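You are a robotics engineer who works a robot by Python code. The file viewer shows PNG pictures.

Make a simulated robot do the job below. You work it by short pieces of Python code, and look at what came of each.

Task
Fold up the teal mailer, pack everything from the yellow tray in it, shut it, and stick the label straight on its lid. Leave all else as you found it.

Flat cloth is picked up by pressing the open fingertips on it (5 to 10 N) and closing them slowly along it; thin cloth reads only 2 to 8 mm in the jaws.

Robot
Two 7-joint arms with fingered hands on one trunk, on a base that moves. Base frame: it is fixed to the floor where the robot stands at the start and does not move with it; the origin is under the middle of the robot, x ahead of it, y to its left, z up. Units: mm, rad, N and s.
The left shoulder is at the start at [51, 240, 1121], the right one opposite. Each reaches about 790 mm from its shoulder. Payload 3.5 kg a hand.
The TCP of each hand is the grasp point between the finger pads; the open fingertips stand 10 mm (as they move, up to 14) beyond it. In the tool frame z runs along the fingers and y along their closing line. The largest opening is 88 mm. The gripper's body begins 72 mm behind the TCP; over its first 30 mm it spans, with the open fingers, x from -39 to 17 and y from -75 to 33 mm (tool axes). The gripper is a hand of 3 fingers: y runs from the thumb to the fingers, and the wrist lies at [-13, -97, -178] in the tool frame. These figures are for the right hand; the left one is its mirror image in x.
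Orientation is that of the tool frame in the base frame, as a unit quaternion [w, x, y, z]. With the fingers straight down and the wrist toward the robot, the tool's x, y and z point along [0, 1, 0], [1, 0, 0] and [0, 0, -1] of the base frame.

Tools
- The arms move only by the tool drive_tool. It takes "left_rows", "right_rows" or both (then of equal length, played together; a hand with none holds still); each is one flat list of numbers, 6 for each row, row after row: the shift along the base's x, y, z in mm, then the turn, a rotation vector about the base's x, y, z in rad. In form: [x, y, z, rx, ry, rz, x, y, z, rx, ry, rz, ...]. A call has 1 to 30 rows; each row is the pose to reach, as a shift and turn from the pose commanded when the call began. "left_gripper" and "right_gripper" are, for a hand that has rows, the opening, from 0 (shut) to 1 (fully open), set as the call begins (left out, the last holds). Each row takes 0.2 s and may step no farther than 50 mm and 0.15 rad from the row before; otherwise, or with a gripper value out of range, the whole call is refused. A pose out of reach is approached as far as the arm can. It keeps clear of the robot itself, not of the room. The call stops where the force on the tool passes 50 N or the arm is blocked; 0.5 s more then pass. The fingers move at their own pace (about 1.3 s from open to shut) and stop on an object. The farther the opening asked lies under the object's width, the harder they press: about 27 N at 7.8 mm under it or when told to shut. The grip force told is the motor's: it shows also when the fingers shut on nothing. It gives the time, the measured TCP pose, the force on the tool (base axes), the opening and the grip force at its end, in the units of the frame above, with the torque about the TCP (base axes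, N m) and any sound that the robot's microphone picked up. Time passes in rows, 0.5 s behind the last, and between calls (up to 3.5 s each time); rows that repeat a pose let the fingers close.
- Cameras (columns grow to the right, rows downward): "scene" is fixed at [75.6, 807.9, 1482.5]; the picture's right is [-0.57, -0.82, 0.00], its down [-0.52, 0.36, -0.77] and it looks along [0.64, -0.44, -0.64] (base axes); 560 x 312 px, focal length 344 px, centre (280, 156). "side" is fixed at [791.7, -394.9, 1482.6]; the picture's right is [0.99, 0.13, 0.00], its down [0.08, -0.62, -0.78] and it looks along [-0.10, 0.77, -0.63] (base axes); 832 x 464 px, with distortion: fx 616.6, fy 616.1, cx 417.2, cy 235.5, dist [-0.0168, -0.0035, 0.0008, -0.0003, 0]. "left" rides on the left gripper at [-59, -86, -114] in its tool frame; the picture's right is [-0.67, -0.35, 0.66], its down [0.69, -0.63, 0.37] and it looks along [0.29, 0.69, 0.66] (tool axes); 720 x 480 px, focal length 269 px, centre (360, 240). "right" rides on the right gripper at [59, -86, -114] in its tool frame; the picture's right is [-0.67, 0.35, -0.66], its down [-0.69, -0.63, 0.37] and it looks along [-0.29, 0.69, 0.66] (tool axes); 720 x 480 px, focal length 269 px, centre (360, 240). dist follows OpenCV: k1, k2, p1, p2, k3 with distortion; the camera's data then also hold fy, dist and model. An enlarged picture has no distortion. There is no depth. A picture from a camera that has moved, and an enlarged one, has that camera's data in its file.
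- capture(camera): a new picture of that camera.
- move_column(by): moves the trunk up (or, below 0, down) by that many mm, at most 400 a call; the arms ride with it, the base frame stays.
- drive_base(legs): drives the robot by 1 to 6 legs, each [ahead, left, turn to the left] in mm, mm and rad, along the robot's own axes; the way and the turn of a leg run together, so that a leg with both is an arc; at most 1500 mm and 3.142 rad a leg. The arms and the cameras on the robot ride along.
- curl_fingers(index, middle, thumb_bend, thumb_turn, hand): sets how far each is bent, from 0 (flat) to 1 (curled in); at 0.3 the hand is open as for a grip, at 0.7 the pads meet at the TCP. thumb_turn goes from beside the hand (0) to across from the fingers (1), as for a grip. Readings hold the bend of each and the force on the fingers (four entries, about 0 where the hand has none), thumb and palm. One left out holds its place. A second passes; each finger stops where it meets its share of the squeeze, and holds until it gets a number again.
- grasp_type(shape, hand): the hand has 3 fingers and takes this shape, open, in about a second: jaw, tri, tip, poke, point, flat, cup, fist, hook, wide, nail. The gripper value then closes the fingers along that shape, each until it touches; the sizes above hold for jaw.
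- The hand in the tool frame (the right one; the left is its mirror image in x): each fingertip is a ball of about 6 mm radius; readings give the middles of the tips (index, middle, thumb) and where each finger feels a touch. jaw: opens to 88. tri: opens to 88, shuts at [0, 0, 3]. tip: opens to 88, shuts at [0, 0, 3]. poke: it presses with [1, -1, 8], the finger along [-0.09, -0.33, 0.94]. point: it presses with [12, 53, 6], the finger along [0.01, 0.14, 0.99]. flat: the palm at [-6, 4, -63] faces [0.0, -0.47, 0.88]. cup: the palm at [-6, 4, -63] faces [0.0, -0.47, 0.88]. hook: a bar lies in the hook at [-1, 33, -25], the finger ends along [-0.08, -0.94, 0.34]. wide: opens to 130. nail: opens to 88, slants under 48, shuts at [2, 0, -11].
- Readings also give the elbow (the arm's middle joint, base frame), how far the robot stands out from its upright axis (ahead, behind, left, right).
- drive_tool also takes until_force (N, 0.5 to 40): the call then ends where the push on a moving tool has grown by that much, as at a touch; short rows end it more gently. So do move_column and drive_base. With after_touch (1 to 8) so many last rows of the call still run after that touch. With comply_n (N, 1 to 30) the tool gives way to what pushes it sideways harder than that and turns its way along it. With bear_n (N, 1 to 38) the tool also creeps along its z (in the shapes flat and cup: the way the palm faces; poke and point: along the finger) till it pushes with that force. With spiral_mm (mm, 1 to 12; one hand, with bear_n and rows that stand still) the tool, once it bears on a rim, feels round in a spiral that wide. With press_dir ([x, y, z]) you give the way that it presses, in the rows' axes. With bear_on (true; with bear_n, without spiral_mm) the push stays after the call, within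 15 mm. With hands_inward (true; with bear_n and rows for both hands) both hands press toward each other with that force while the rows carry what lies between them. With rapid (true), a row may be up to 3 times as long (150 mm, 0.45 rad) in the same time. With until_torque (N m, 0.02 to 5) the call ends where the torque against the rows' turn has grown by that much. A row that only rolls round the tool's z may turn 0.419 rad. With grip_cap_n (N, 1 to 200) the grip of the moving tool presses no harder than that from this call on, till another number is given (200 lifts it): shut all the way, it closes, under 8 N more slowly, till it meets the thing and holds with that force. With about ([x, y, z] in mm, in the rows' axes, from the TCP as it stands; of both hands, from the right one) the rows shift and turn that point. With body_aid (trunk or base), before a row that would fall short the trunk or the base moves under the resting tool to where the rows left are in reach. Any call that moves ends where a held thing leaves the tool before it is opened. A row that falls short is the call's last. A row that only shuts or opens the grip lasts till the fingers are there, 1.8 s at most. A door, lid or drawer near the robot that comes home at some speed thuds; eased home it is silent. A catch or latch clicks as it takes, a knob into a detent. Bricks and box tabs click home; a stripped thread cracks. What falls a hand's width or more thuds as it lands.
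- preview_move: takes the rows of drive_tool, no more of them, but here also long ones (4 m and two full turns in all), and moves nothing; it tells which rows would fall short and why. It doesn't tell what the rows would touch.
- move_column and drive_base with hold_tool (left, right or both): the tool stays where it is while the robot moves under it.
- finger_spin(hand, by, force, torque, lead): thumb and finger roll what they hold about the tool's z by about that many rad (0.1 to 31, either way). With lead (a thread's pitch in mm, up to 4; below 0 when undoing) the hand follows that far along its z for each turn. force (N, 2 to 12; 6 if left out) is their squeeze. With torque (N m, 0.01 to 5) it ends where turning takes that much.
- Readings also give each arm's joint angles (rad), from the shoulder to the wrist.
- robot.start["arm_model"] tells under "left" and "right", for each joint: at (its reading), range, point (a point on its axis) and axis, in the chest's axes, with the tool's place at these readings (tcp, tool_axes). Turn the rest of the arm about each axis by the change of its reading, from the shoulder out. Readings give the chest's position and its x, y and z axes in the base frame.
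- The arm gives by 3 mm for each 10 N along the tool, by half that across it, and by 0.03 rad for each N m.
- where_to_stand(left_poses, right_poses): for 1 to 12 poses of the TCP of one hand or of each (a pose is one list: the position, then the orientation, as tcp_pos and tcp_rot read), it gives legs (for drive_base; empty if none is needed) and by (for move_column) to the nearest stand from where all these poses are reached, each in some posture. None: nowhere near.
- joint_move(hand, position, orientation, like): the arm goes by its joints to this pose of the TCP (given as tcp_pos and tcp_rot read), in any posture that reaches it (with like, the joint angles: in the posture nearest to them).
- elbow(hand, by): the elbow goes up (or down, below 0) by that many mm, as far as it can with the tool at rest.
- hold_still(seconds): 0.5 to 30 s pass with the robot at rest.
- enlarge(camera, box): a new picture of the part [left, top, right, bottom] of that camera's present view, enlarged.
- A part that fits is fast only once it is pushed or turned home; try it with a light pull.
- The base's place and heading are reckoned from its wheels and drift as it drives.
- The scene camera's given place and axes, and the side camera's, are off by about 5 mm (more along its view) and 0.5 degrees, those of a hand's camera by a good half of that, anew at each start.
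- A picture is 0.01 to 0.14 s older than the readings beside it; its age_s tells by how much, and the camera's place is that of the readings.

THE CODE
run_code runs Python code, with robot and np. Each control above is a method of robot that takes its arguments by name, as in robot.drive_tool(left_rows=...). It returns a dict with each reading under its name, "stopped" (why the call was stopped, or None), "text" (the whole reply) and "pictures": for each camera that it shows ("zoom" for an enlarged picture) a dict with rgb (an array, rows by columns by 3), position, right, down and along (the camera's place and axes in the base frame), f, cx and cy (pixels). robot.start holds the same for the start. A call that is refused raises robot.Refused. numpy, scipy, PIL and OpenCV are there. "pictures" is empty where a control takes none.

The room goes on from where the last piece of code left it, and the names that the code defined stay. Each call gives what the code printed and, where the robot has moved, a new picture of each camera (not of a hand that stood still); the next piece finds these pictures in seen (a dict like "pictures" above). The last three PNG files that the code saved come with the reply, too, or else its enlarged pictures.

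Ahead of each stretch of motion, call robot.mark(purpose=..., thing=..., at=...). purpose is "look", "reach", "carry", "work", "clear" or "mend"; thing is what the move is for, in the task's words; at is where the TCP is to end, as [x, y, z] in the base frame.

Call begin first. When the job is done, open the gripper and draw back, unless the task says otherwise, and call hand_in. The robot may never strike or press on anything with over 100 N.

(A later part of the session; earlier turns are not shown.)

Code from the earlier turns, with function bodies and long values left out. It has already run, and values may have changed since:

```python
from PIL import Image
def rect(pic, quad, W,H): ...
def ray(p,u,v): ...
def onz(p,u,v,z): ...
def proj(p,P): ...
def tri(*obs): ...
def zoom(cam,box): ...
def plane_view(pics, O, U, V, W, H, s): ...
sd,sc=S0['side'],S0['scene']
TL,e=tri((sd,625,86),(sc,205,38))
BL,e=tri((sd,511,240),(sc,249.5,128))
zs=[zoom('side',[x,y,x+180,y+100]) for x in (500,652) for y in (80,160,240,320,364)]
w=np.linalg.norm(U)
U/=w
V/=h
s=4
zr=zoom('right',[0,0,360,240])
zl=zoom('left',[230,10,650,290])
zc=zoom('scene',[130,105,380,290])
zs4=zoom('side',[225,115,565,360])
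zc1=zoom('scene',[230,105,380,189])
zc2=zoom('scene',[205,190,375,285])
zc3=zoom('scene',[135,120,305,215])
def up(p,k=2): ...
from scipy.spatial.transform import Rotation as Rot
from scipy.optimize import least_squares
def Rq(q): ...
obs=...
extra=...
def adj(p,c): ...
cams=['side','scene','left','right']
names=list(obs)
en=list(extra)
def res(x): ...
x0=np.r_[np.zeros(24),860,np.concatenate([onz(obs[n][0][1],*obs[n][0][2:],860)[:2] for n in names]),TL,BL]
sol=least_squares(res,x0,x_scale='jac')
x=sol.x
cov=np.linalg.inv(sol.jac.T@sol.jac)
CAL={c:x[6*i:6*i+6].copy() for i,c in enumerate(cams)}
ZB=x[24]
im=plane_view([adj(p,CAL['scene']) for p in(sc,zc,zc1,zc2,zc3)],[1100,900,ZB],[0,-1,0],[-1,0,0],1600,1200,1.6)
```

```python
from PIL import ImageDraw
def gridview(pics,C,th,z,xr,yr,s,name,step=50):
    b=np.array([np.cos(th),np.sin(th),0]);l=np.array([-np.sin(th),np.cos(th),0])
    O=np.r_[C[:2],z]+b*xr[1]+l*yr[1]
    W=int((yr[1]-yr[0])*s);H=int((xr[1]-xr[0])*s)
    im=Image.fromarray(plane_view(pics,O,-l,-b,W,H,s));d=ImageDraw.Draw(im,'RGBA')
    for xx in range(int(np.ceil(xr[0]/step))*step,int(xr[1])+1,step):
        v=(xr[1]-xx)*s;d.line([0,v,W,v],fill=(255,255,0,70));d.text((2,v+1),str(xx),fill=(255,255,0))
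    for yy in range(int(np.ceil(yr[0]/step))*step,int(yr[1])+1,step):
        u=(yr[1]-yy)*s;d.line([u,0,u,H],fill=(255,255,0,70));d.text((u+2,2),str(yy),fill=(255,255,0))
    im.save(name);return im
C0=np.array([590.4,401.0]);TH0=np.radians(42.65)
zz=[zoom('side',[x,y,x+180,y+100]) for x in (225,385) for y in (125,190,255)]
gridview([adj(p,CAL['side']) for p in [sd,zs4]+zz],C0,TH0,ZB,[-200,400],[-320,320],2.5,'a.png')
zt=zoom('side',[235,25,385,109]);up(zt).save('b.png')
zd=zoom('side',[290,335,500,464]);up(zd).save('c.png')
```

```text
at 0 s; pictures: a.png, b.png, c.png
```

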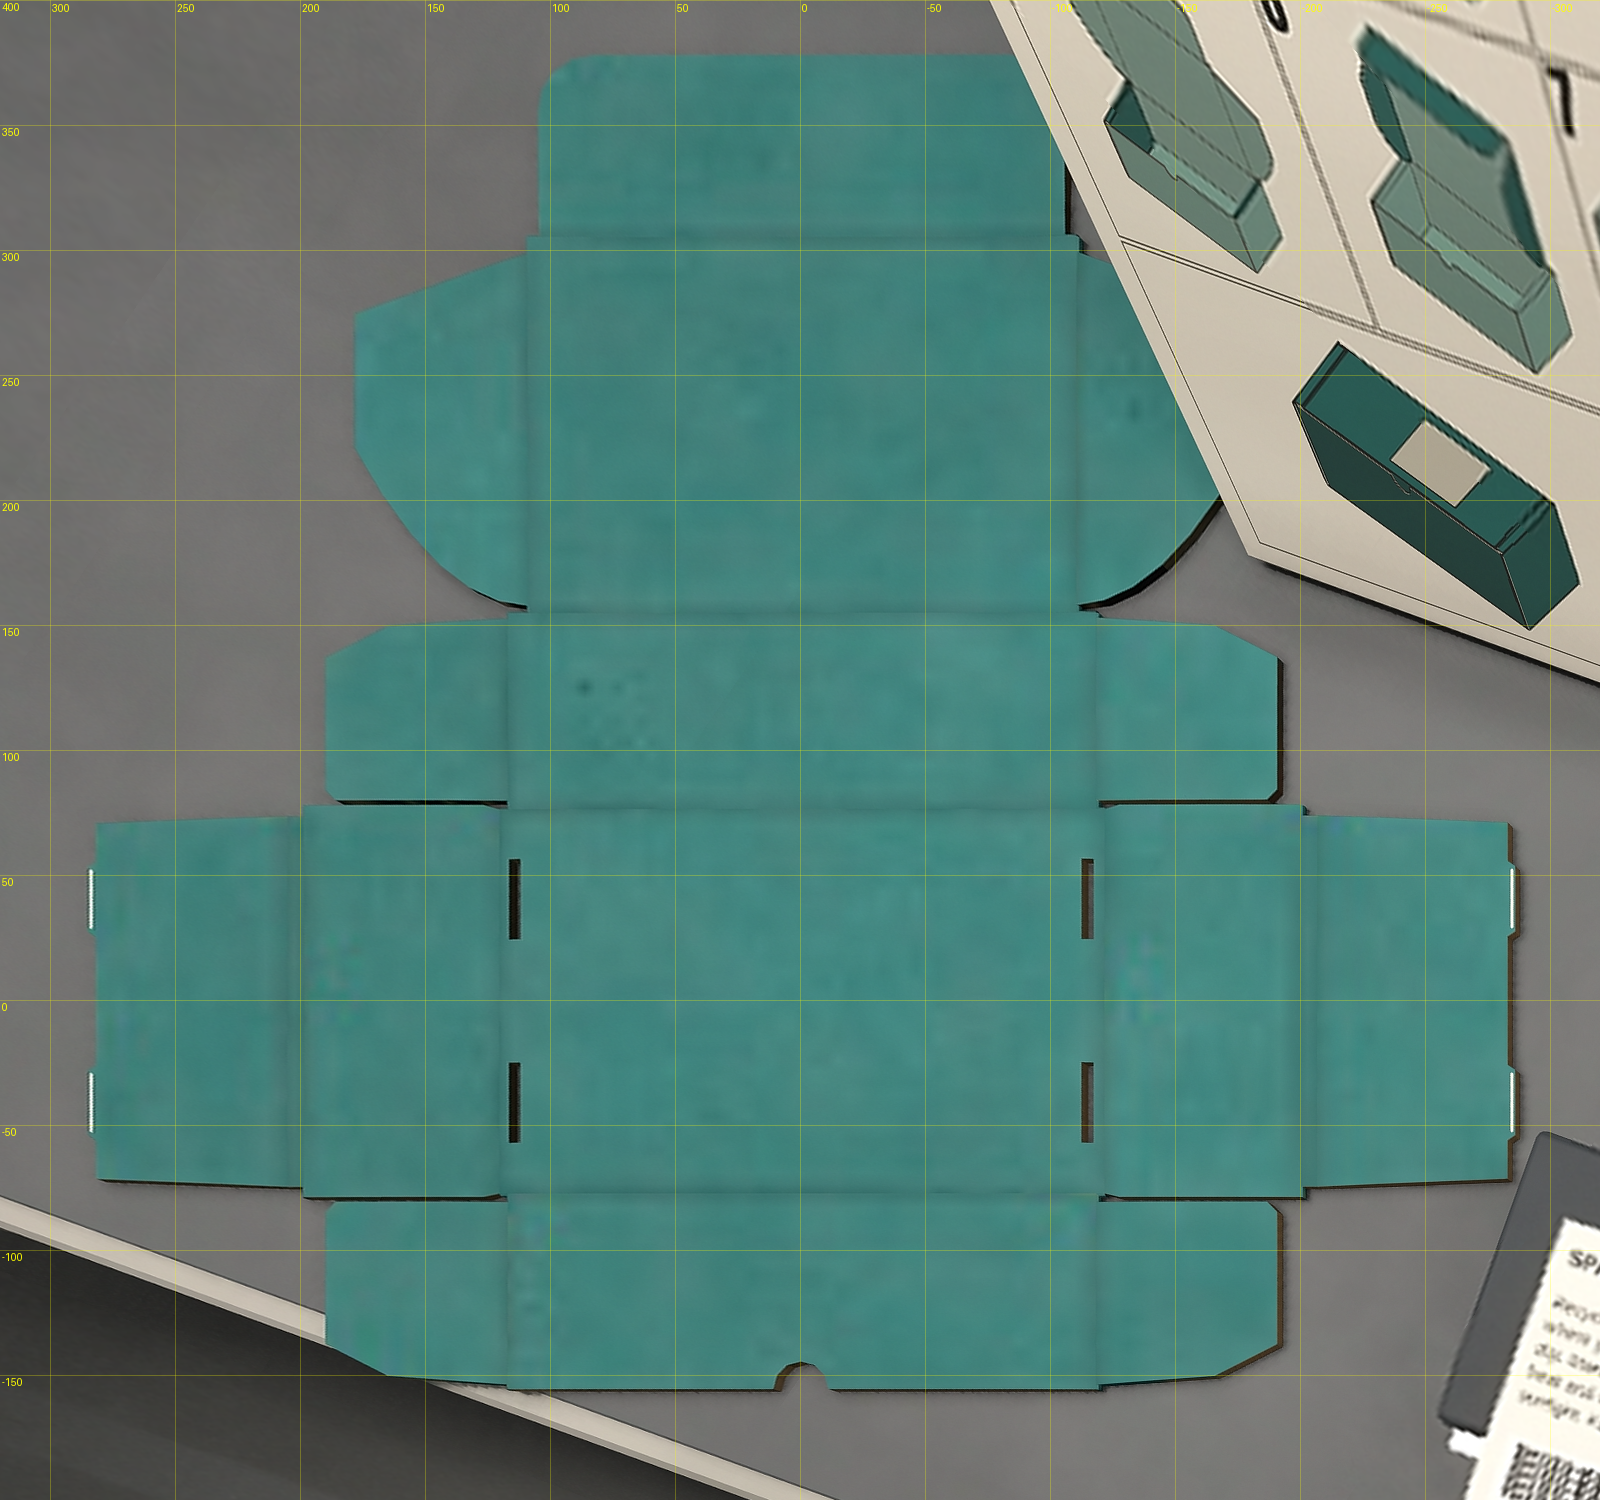

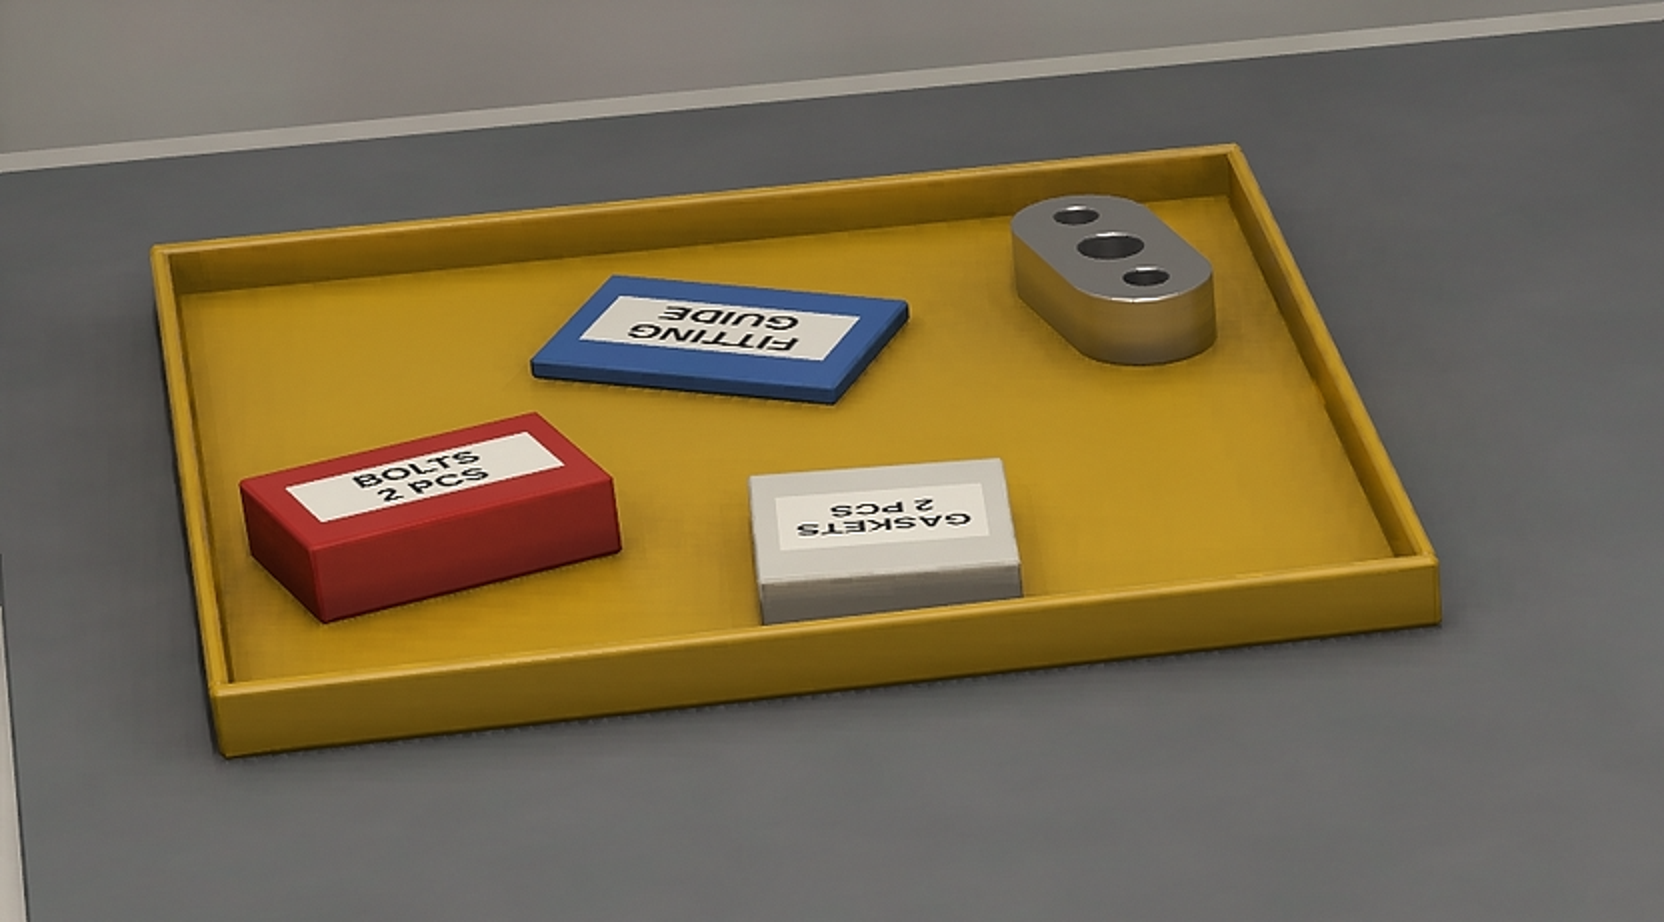

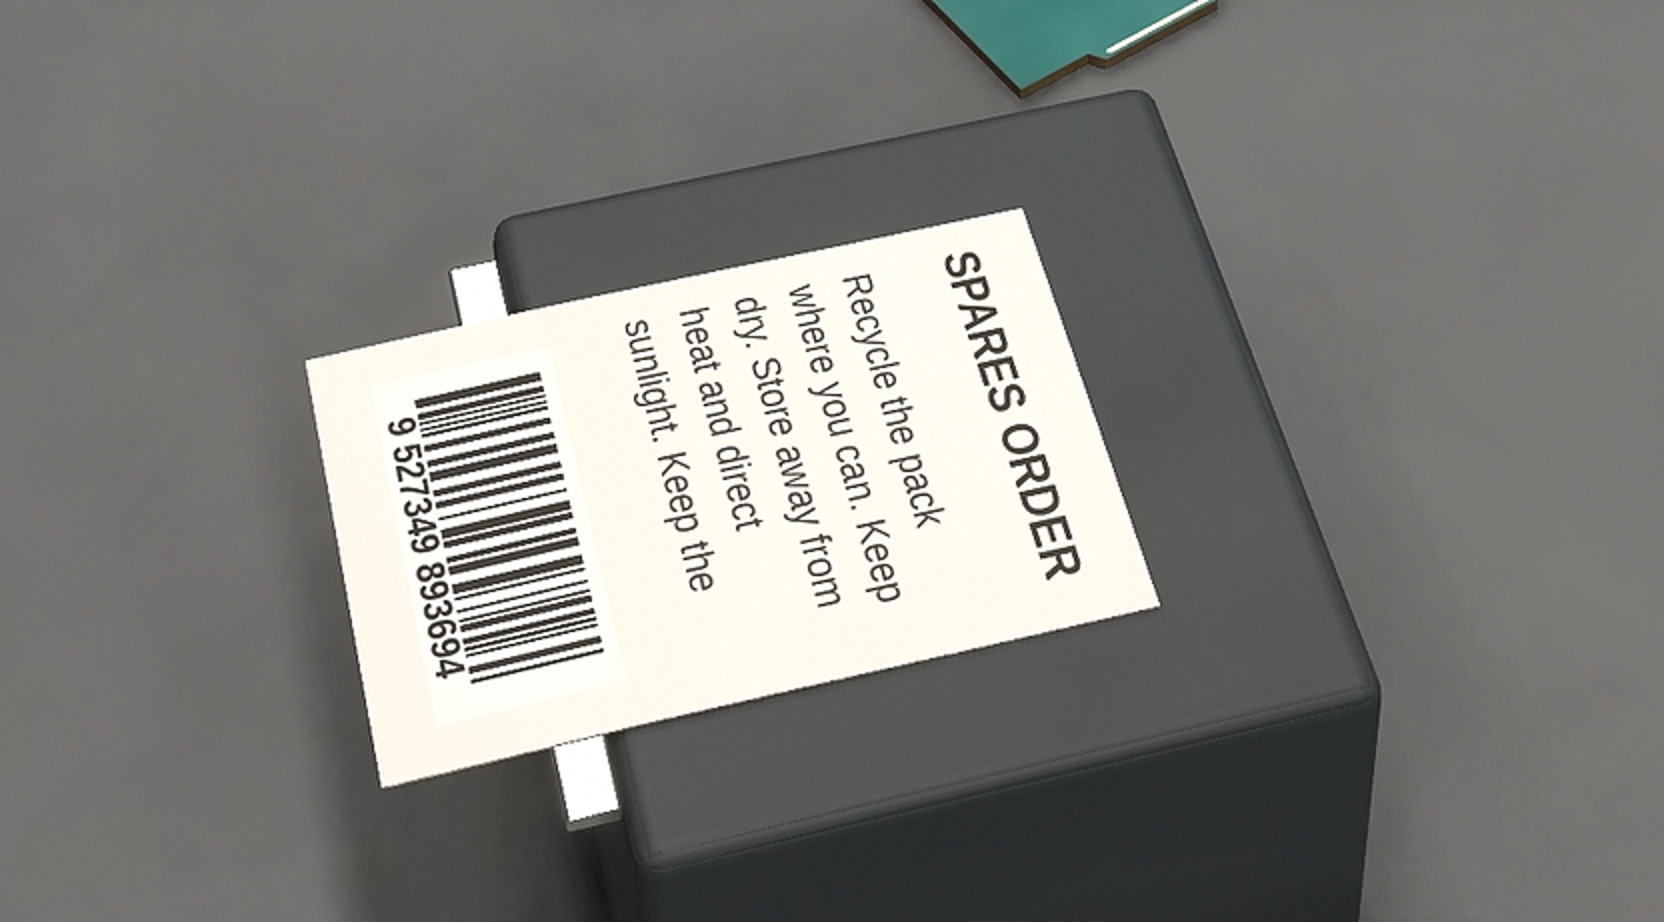

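```python
print([a for a in dir(robot) if not a.startswith('_')])
z1=zoom('side',[40,150,280,330]);up(z1).save('a.png')
z2=zoom('side',[70,0,270,115]);up(z2).save('b.png')
z3=zoom('right',[270,170,570,410]);up(z3).save('c.png')
```

```text
['Refused', 'start']
at 0 s; pictures: a.png, b.png, c.png
```

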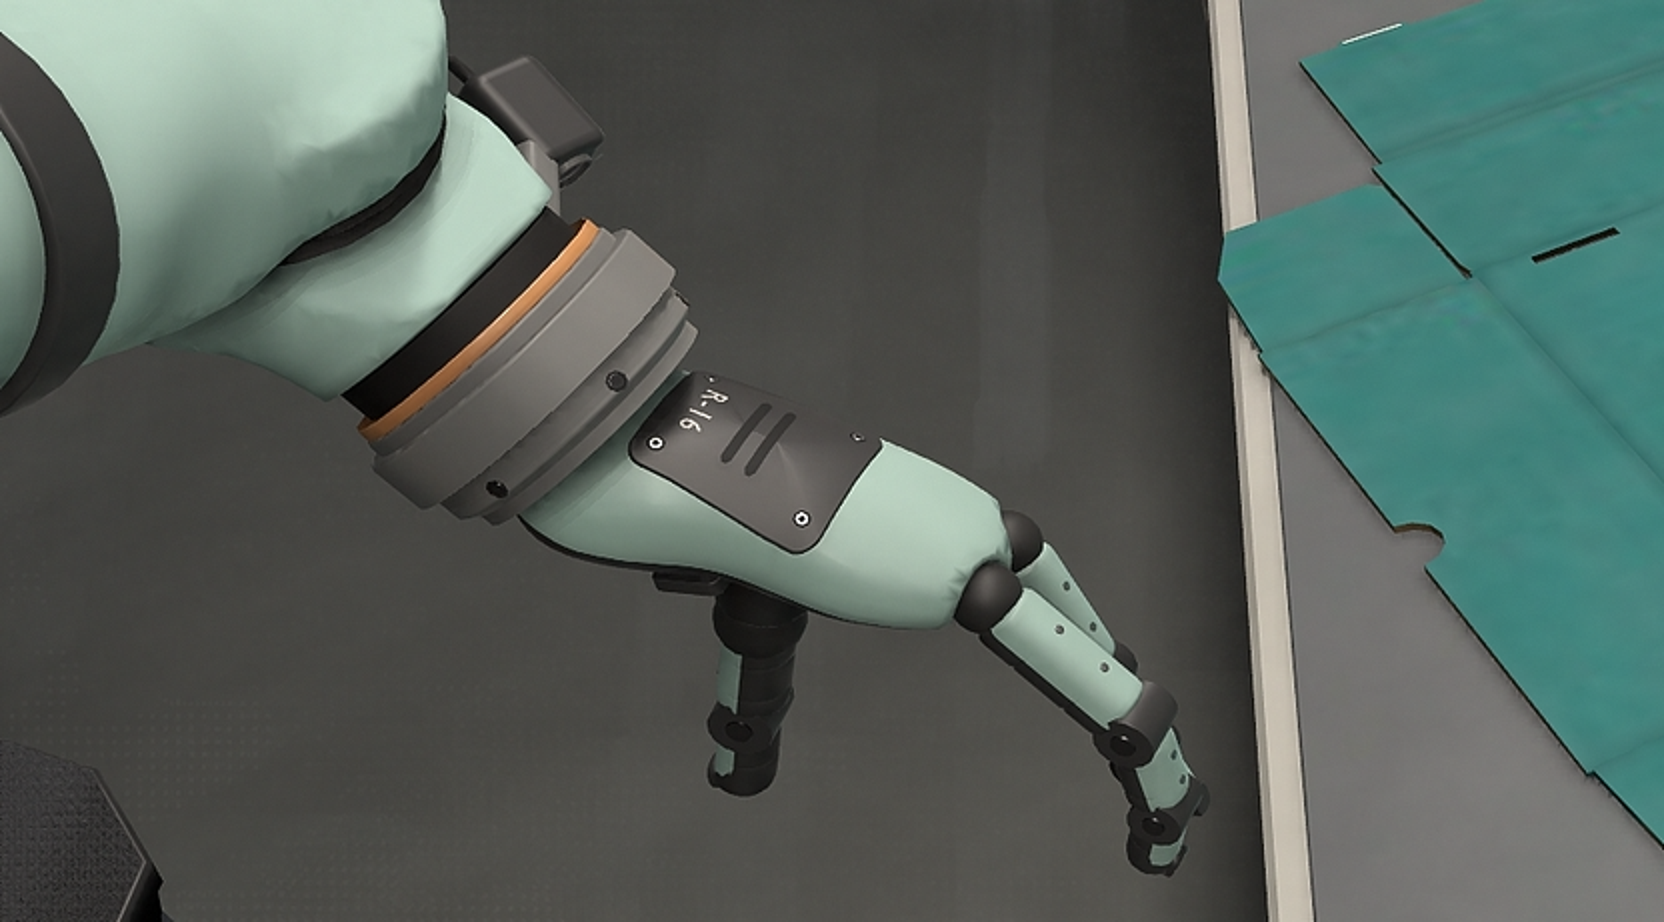

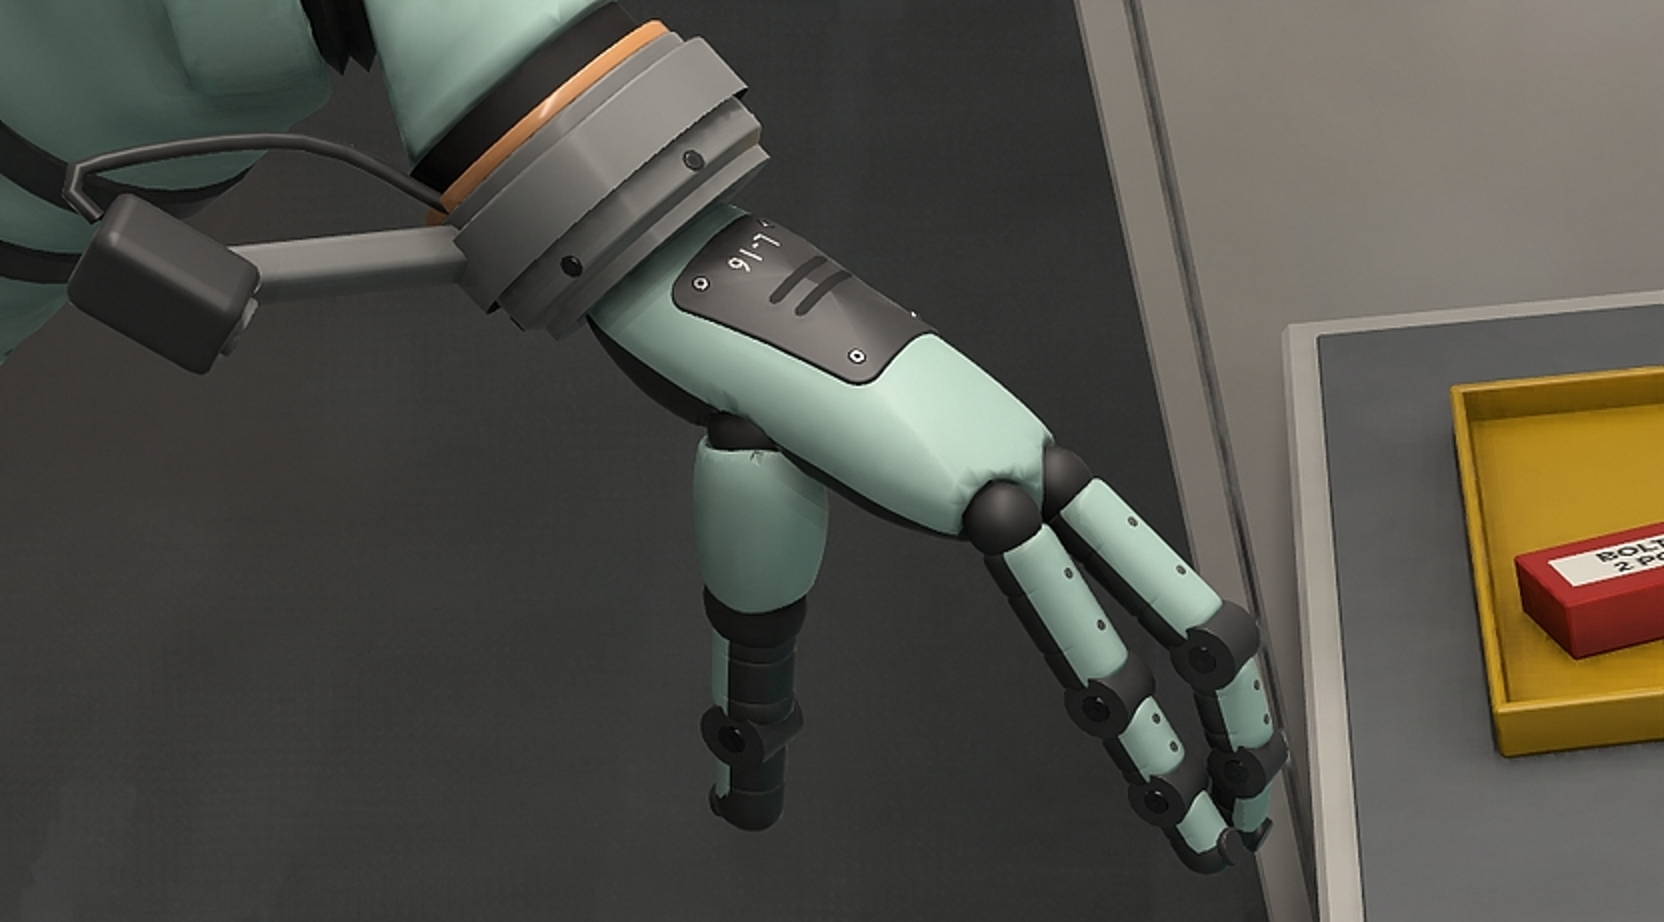

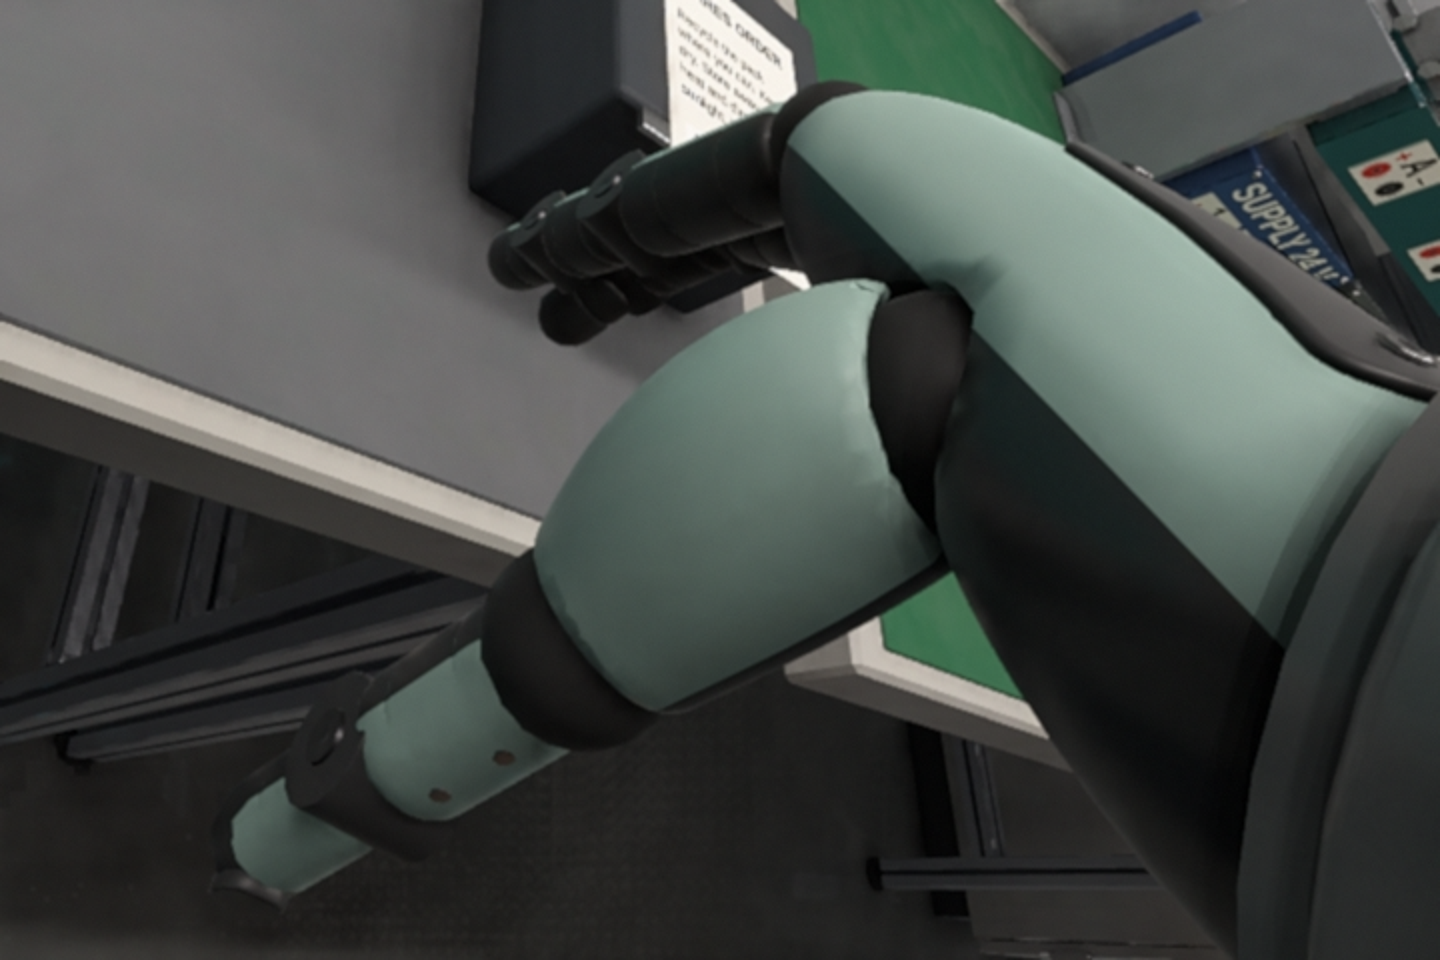

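```python
st=robot.start
def toolT(r,h): return np.array(r[h+'_tcp_pos'],float),Rq(r[h+'_tcp_rot'])
p0,R0=toolT(st,'left')
pz=adj(z2,CAL['side'])
def on_toolx(p,u,v,x):
    o,d=ray(p,u,v);o=R0.T@(o-p0);d=R0.T@d;return (o+d*(x-o[0])/d[0]).round(1)
for n,u,v,xx in [('iMCP',1003,517,-8),('iPIP',1095,708,-14),('iDIP',1155,801,-12),('itip',1205,848,-5),('mMCP',1062,478,15),('mPIP',1202,657,6),('mDIP',1236,771,4),('tCMC',740,440,-5),('tMCP',755,612,-2),('tIP',732,739,-8),('ttip',752,803,0),('fl1',520,325,0),('fl2',765,150,13),('cam',165,285,-59)]:
    print(n,on_toolx(pz,u/2,v/2,xx))
for i,t in enumerate(st['left_fingertips']): print(proj(pz,p0+R0@t)*2)
p0,R0=toolT(st,'right');pz=adj(z1,CAL['side'])
for i,t in enumerate(st['right_fingertips']): print(proj(pz,p0+R0@t)*2)
for h in('left','right'):
    m=st['arm_model'][h];A=np.array(m['tool_axes']).T
    for k in range(7): print(h,k,(A.T@(np.array(m['point'][k])-m['tcp'])).round(1),(A.T@m['axis'][k]).round(2))
z1=zoom('side',[200,285,245,325]);up(z1,1).save('a.png')
z2=zoom('side',[190,75,245,115]);up(z2,1).save('b.png')
z3=zoom('right',[275,345,375,410]);up(z3,1).save('c.png')
```

```text
iMCP [ -8.   24.7 -64.1]
iPIP [-14.   37.8 -28. ]
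iDIP [-12.   45.   -7.6]
itip [-5.  49.8  5.8]
mMCP [ 15.   26.4 -62.6]
mPIP [  6.   52.3 -30.7]
mDIP [ 4.  55.4 -7.2]
tCMC [ -5.  -27.6 -75.2]
tMCP [ -2.  -36.1 -38. ]
tIP [ -8.  -44.9 -12.9]
ttip [  0.  -49.6   5.4]
fl1 [  0.  -69.9 -93.7]
fl2 [  13.   -17.6 -125.7]
cam [ -59.   -98.3 -121.8]
[1198.75612208  832.95834773]
[1231.24841016  802.84950899]
[743.99498253 785.50213775]
[1167.33946074  784.4051885 ]
[1144.6547036   833.13147064]
[736.64756853 755.75465099]
left 0 [-280.6 -243.5  -77.9] [-0.96 -0.05  0.29]
left 1 [-214.  -253.3  -82.3] [0.15 0.76 0.64]
left 2 [-131.7 -285.5  -63.8] [-0.91  0.36 -0.21]
left 3 [  72.2 -338.5  -34.1] [0.01 0.51 0.86]
left 4 [  71.9 -256.1  -83.3] [ 0.3  -0.82  0.49]
left 5 [  12.7  -96.9 -177.9] [-0.57 -0.82 -0.01]
left 6 [  12.6  -63.7 -133.9] [-0.  -0.6 -0.8]
right 0 [-238.5 -398.9 -130.1] [-0.96  0.05 -0.29]
right 1 [-296.9 -377.3 -156. ] [-0.25  0.38  0.89]
right 2 [-301.5 -294.8 -192.6] [-0.05  0.91 -0.41]
right 3 [-284.6  -97.7 -270.8] [ 0.3  -0.37 -0.88]
right 4 [-193.3  -79.2 -247.3] [ 0.93 -0.09  0.36]
right 5 [ -12.6  -96.9 -177.8] [ 0.15 -0.38  0.91]
right 6 [ -12.7  -63.8 -133.9] [0.  0.6 0.8]
at 0 s; pictures: a.png, b.png, c.png
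```

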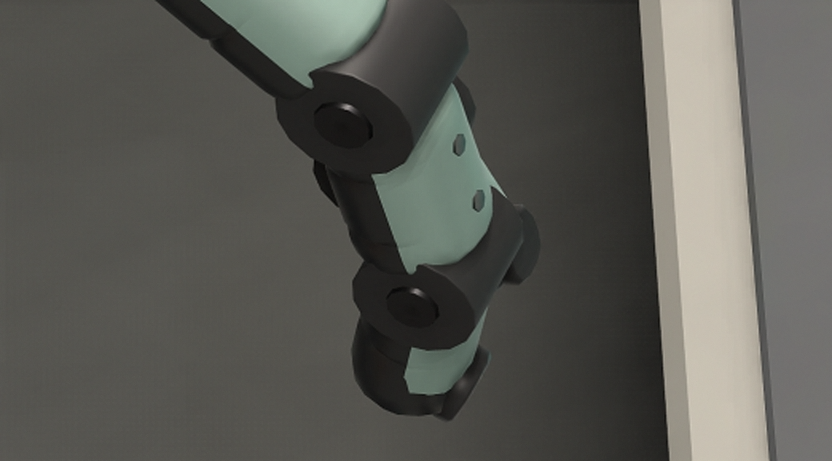

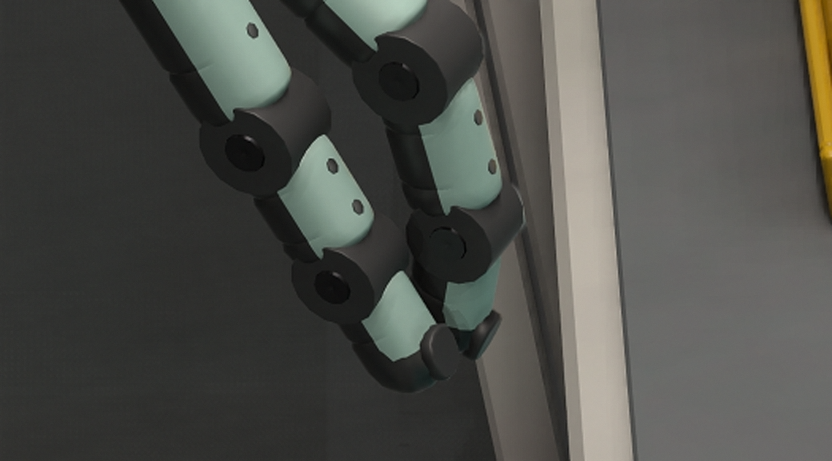

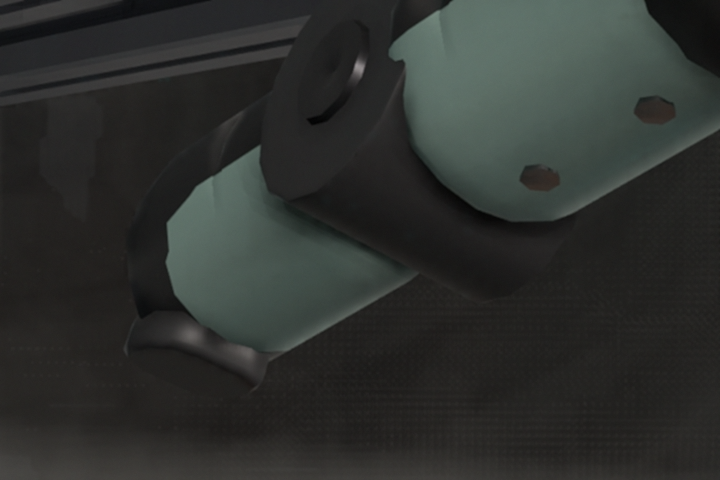

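```python
pL,RL=toolT(st,'left');pR,RR=toolT(st,'right')
zt1=zoom('side',[125,278,165,312]); zt2=zoom('side',[140,80,180,110]); zt3=zoom('scene',[335,178,375,204]); zt4=zoom('scene',[380,215,420,241]); zt5=zoom('scene',[400,95,460,135])
def mark(p,cam,pts,k=1):
    im=up(p,k);d=ImageDraw.Draw(im);q=adj(p,CAL[cam])
    for P,r in pts:
        u,v=proj(q,P)*k;rr=r*q['f']*k/((P-q['position'])@q['along'])*1.0
        d.ellipse([u-rr,v-rr,u+rr,v+rr],outline=(255,0,0));d.line([u-3,v,u+3,v],fill=(255,0,0));d.line([u,v-3,u,v+3],fill=(255,0,0))
    return im
def tips(r,h):
    p,R=toolT(r,h);return [p+R@np.array(t) for t in r[h+'_fingertips']]
T=[(P,6) for h in('left','right') for P in tips(st,h)]
def tile(ims,n,name,gam=1.0):
    w=max(i.width for i in ims);h=max(i.height for i in ims);o=Image.new('RGB',(w*n,h*((len(ims)+n-1)//n)))
    for k,i in enumerate(ims):o.paste(i,((k%n)*w,(k//n)*h))
    if gam!=1:o=o.point(lambda a:int(255*(a/255)**gam))
    o.save(name)
tile([mark(z,'side',T) for z in(z1,z2,zt1,zt2)],2,'a.png',.6)
tile([mark(z,'scene',T) for z in(zt3,zt4,zt5)],2,'b.png',.6)
THT=np.radians(22.7)
gridview([adj(p,CAL['side']) for p in [sd,zs4,zt,zd]],C0,THT,ZB-3,[-260,480],[-560,900],1.15,'c.png',step=100)
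```

```text
at 0 s; pictures: a.png, b.png, c.png
```

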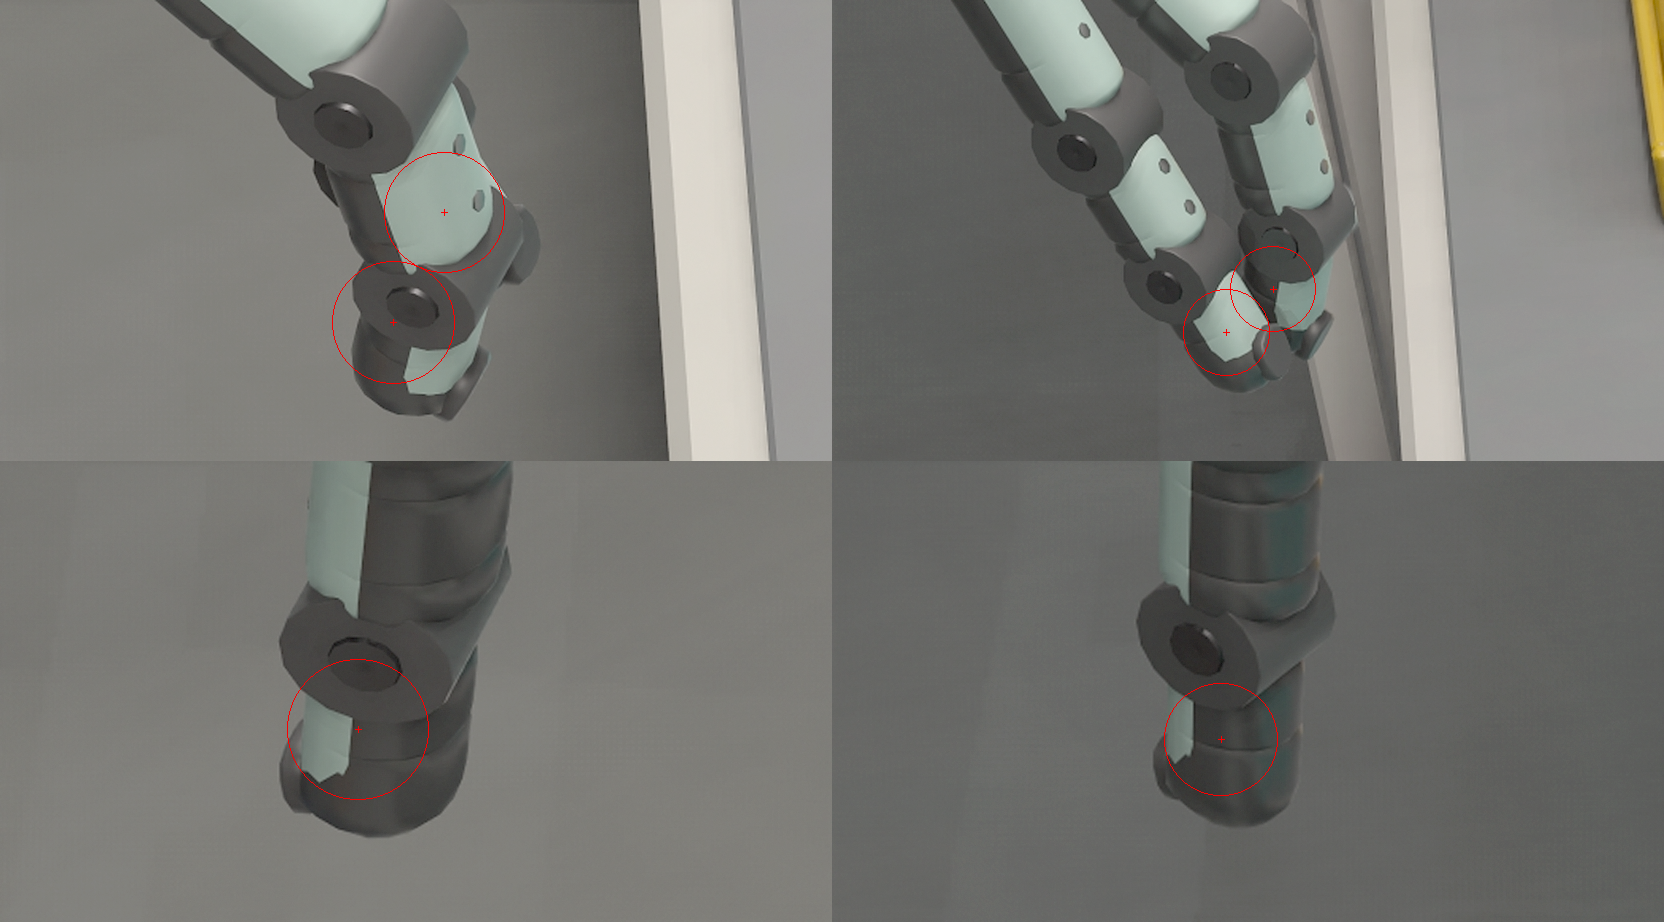

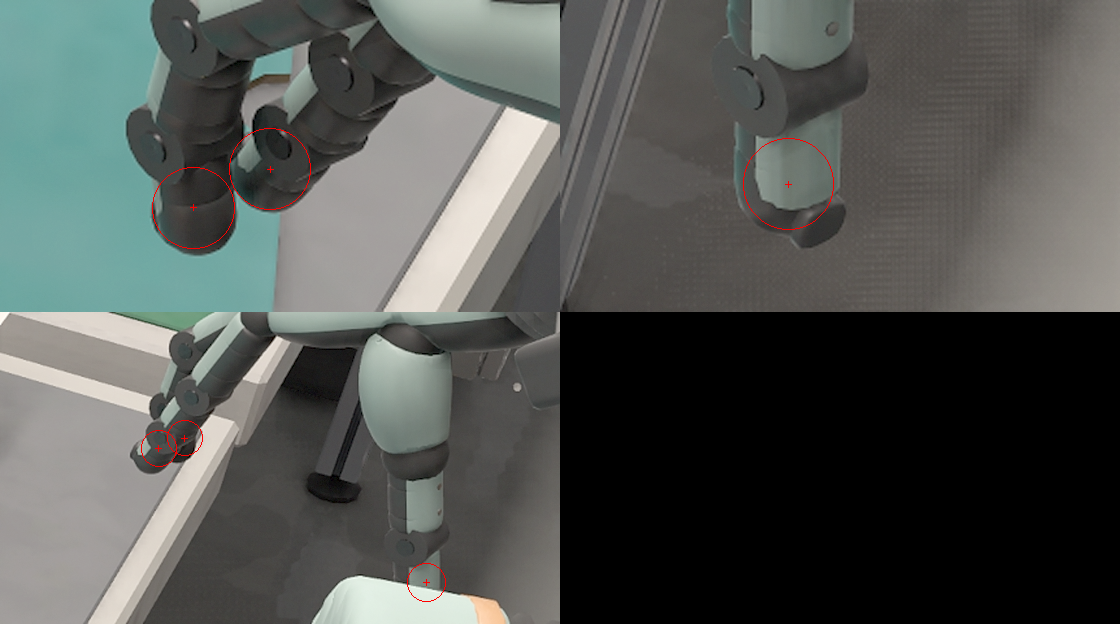

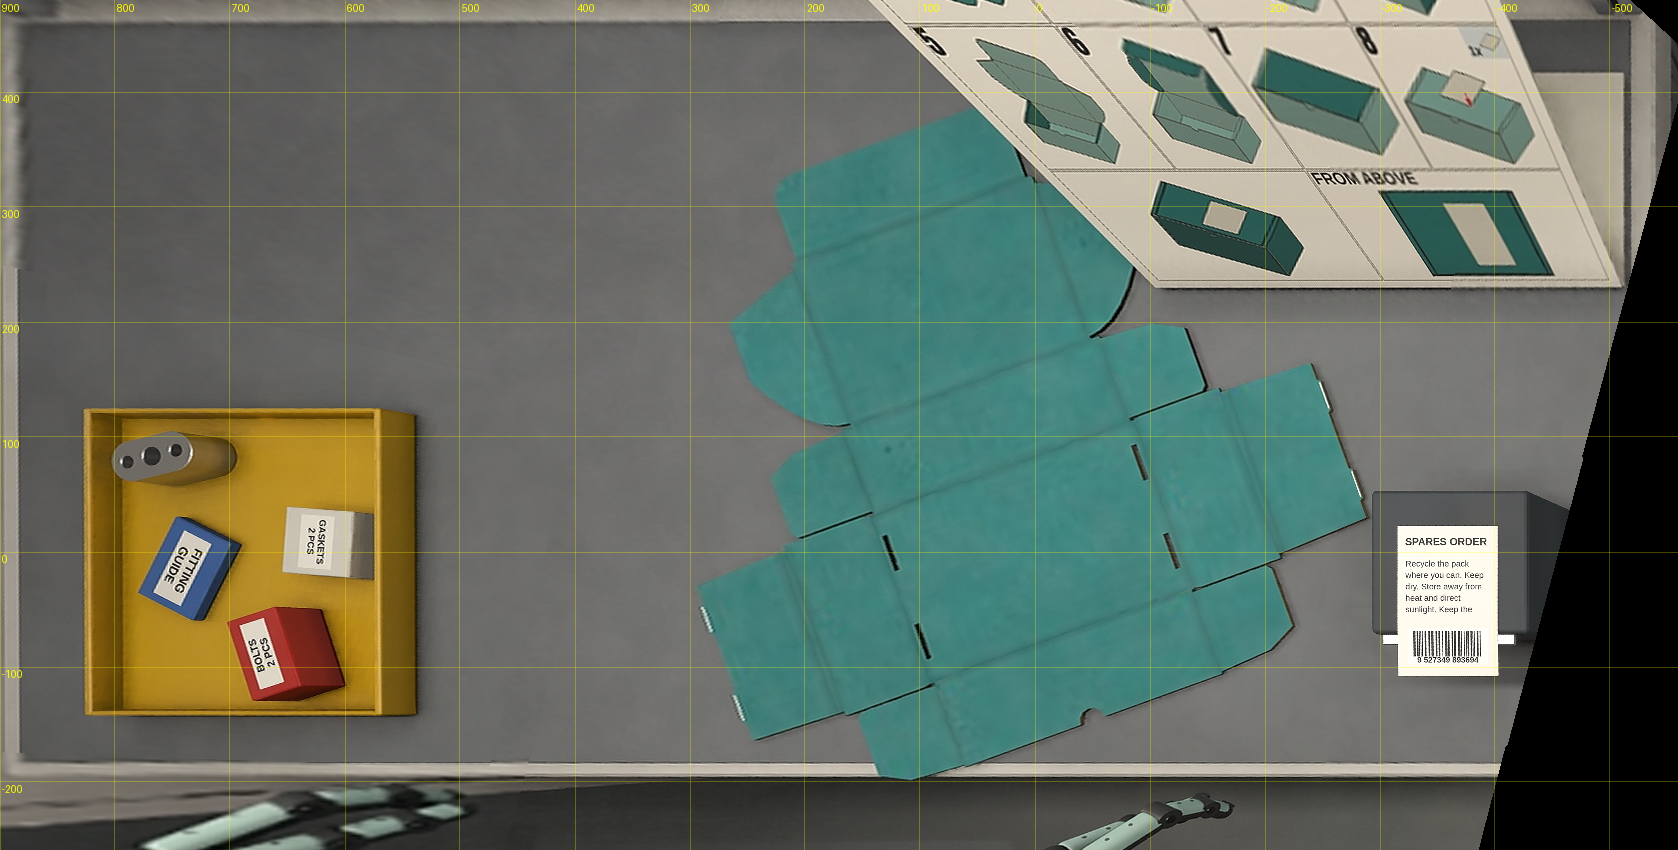

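```python
tl,tr_=tips(st,'left'),tips(st,'right')
known=[('side',z1,412,356,tr_[1]),('side',z2,405,349,tl[0]),('side',zt1,383,289,tr_[2]),('side',zt2,404,304,tl[2]),('scene',zt3,195,213,tl[0]),('scene',zt4,227,185,tl[2]),('scene',zt5,151,143,tr_[0])]
def res2(x):
    C={c:x[6*i:6*i+6] for i,c in enumerate(cams)};r=list(res(x))
    for c,p,u,v,P in known:
        q=adj(p,C[c]);k=q['f']/((P-q['position'])@q['along'])
        r+=list((proj(q,P)-[u,v])/k/0.7)
    return np.array(r)
sol=least_squares(res2,x,x_scale='jac');x=sol.x
print(np.round(x[:24].reshape(4,6),4),x[24],sol.fun[-14:].round(1),(sol.fun**2).sum())
cov=np.linalg.inv(sol.jac.T@sol.jac);print(np.sqrt(np.diag(cov))[24:29])
PT={n:x[25+2*i:27+2*i] for i,n in enumerate(names)}
CAL={c:x[6*i:6*i+6].copy() for i,c in enumerate(cams)};ZB=x[24]
C0=np.mean([PT[k] for k in 'DEFG'],0);v=(PT['H']+PT['I']-PT['A']-PT['B'])/2;TH0=np.arctan2(v[1],v[0])-np.pi/2
print(C0,np.degrees(TH0),np.linalg.norm(v))
# ---- arm kinematics
AM=st['arm_model']
def rotv(a,t):
    K=np.array([[0,-a[2],a[1]],[a[2],0,-a[0]],[-a[1],a[0],0]]);return np.eye(3)+np.sin(t)*K+(1-np.cos(t))*K@K
MD={h:dict(at=np.array(AM[h]['at']),rg=np.array(AM[h]['range']),pt=np.array(AM[h]['point']),ax=np.array([np.array(a)/np.linalg.norm(a) for a in AM[h]['axis']]),tcp=np.array(AM[h]['tcp']),R=Rot.from_matrix(np.array(AM[h]['tool_axes']).T).as_matrix()) for h in AM}
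def fk(h,q):
    m=MD[h];R=np.eye(3);t=np.zeros(3);P=[];A=[]
    for k in range(7):
        P.append(R@m['pt'][k]+t);A.append(R@m['ax'][k])
        Rk=rotv(m['ax'][k],q[k]-m['at'][k]);t=R@(m['pt'][k]-Rk@m['pt'][k])+t;R=R@Rk
    return R@m['tcp']+t,R@m['R'],np.array(P),np.array(A)
def ik(h,p,R,chest,q0,it=120,cen=0.02):
    cp,cR=chest;pt=cR.T@(p-cp);Rt=cR.T@R;q=np.array(q0,float);rg=MD[h]['rg'];mid=rg.mean(1);half=(rg[:,1]-rg[:,0])/2
    for i in range(it):
        a,B,P,A=fk(h,q);e=np.r_[(pt-a)/200,Rot.from_matrix(Rt@B.T).as_rotvec()]
        J=np.vstack([np.cross(A,a-P).T/200,A.T]);Ji=J.T@np.linalg.inv(J@J.T+1e-3*np.eye(6))
        u=(q-mid)/half;dq=Ji@e+(np.eye(7)-Ji@J)@(-u**5*cen*10)*(i<it-10)
        n=np.abs(dq).max();q=np.clip(q+dq*min(1,.3/max(n,1e-9)),rg[:,0]+.02,rg[:,1]-.02)
        if n<2e-4:break
    a,B,P,A=fk(h,q);return q,np.linalg.norm(pt-a),np.linalg.norm(Rot.from_matrix(Rt@B.T).as_rotvec()),(cR@P.T).T+cp
ch0=(np.array(st['chest position']),np.array(st['chest axes']).T)
for h in('left','right'):
    a,B,P,A=fk(h,st[h+'_joint angles']);print(ch0[0]+ch0[1]@a,st[h+'_tcp_pos'])
zb=zoom('side',[0,270,140,464]);Image.fromarray(zb['rgb']).point(lambda a:int(255*(a/255)**.5)).save('a.png')
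zb=zoom('scene',[300,130,560,312]);up(zb).point(lambda a:int(255*(a/255)**.5)).save('b.png')
zb=zoom('right',[0,160,480,480]);up(zb).point(lambda a:int(255*(a/255)**.5)).save('c.png')
```

```text
[[ 1.67770e+00  2.45700e+00  3.80770e+00  7.00000e-04 -1.00000e-03
  -1.00000e-04]
 [ 2.96870e+00 -1.23649e+01 -9.74720e+00  3.90000e-03  1.80000e-03
  -2.50000e-03]
 [-2.47050e+00 -2.60040e+00  2.02830e+00 -5.20000e-03 -3.40000e-03
  -4.80000e-03]
 [ 1.74830e+00 -1.20230e+00  2.44120e+00  6.00000e-04 -2.90000e-03
  -6.00000e-04]] 865.0122270986278 [ 0.3 -1.1  0.6 -0.3  0.   1.4  0.5 -0.5  8.5 -4.6 -5.4  5.  -0.9 -0.5] 208.14883450565947
[0.68315324 0.95690767 0.88740004 1.1823953  0.9977575 ]
[588.81233847 395.92969115] 42.719052928595055 559.1651935989689
[ 304.13669931  453.39876649 1039.39857548] [307.5, 456.7, 1036.3]
[459.47903752  66.02996803 987.18394893] [461.7, 67.7, 984.3]
at 0 s; pictures: a.png, b.png, c.png
```

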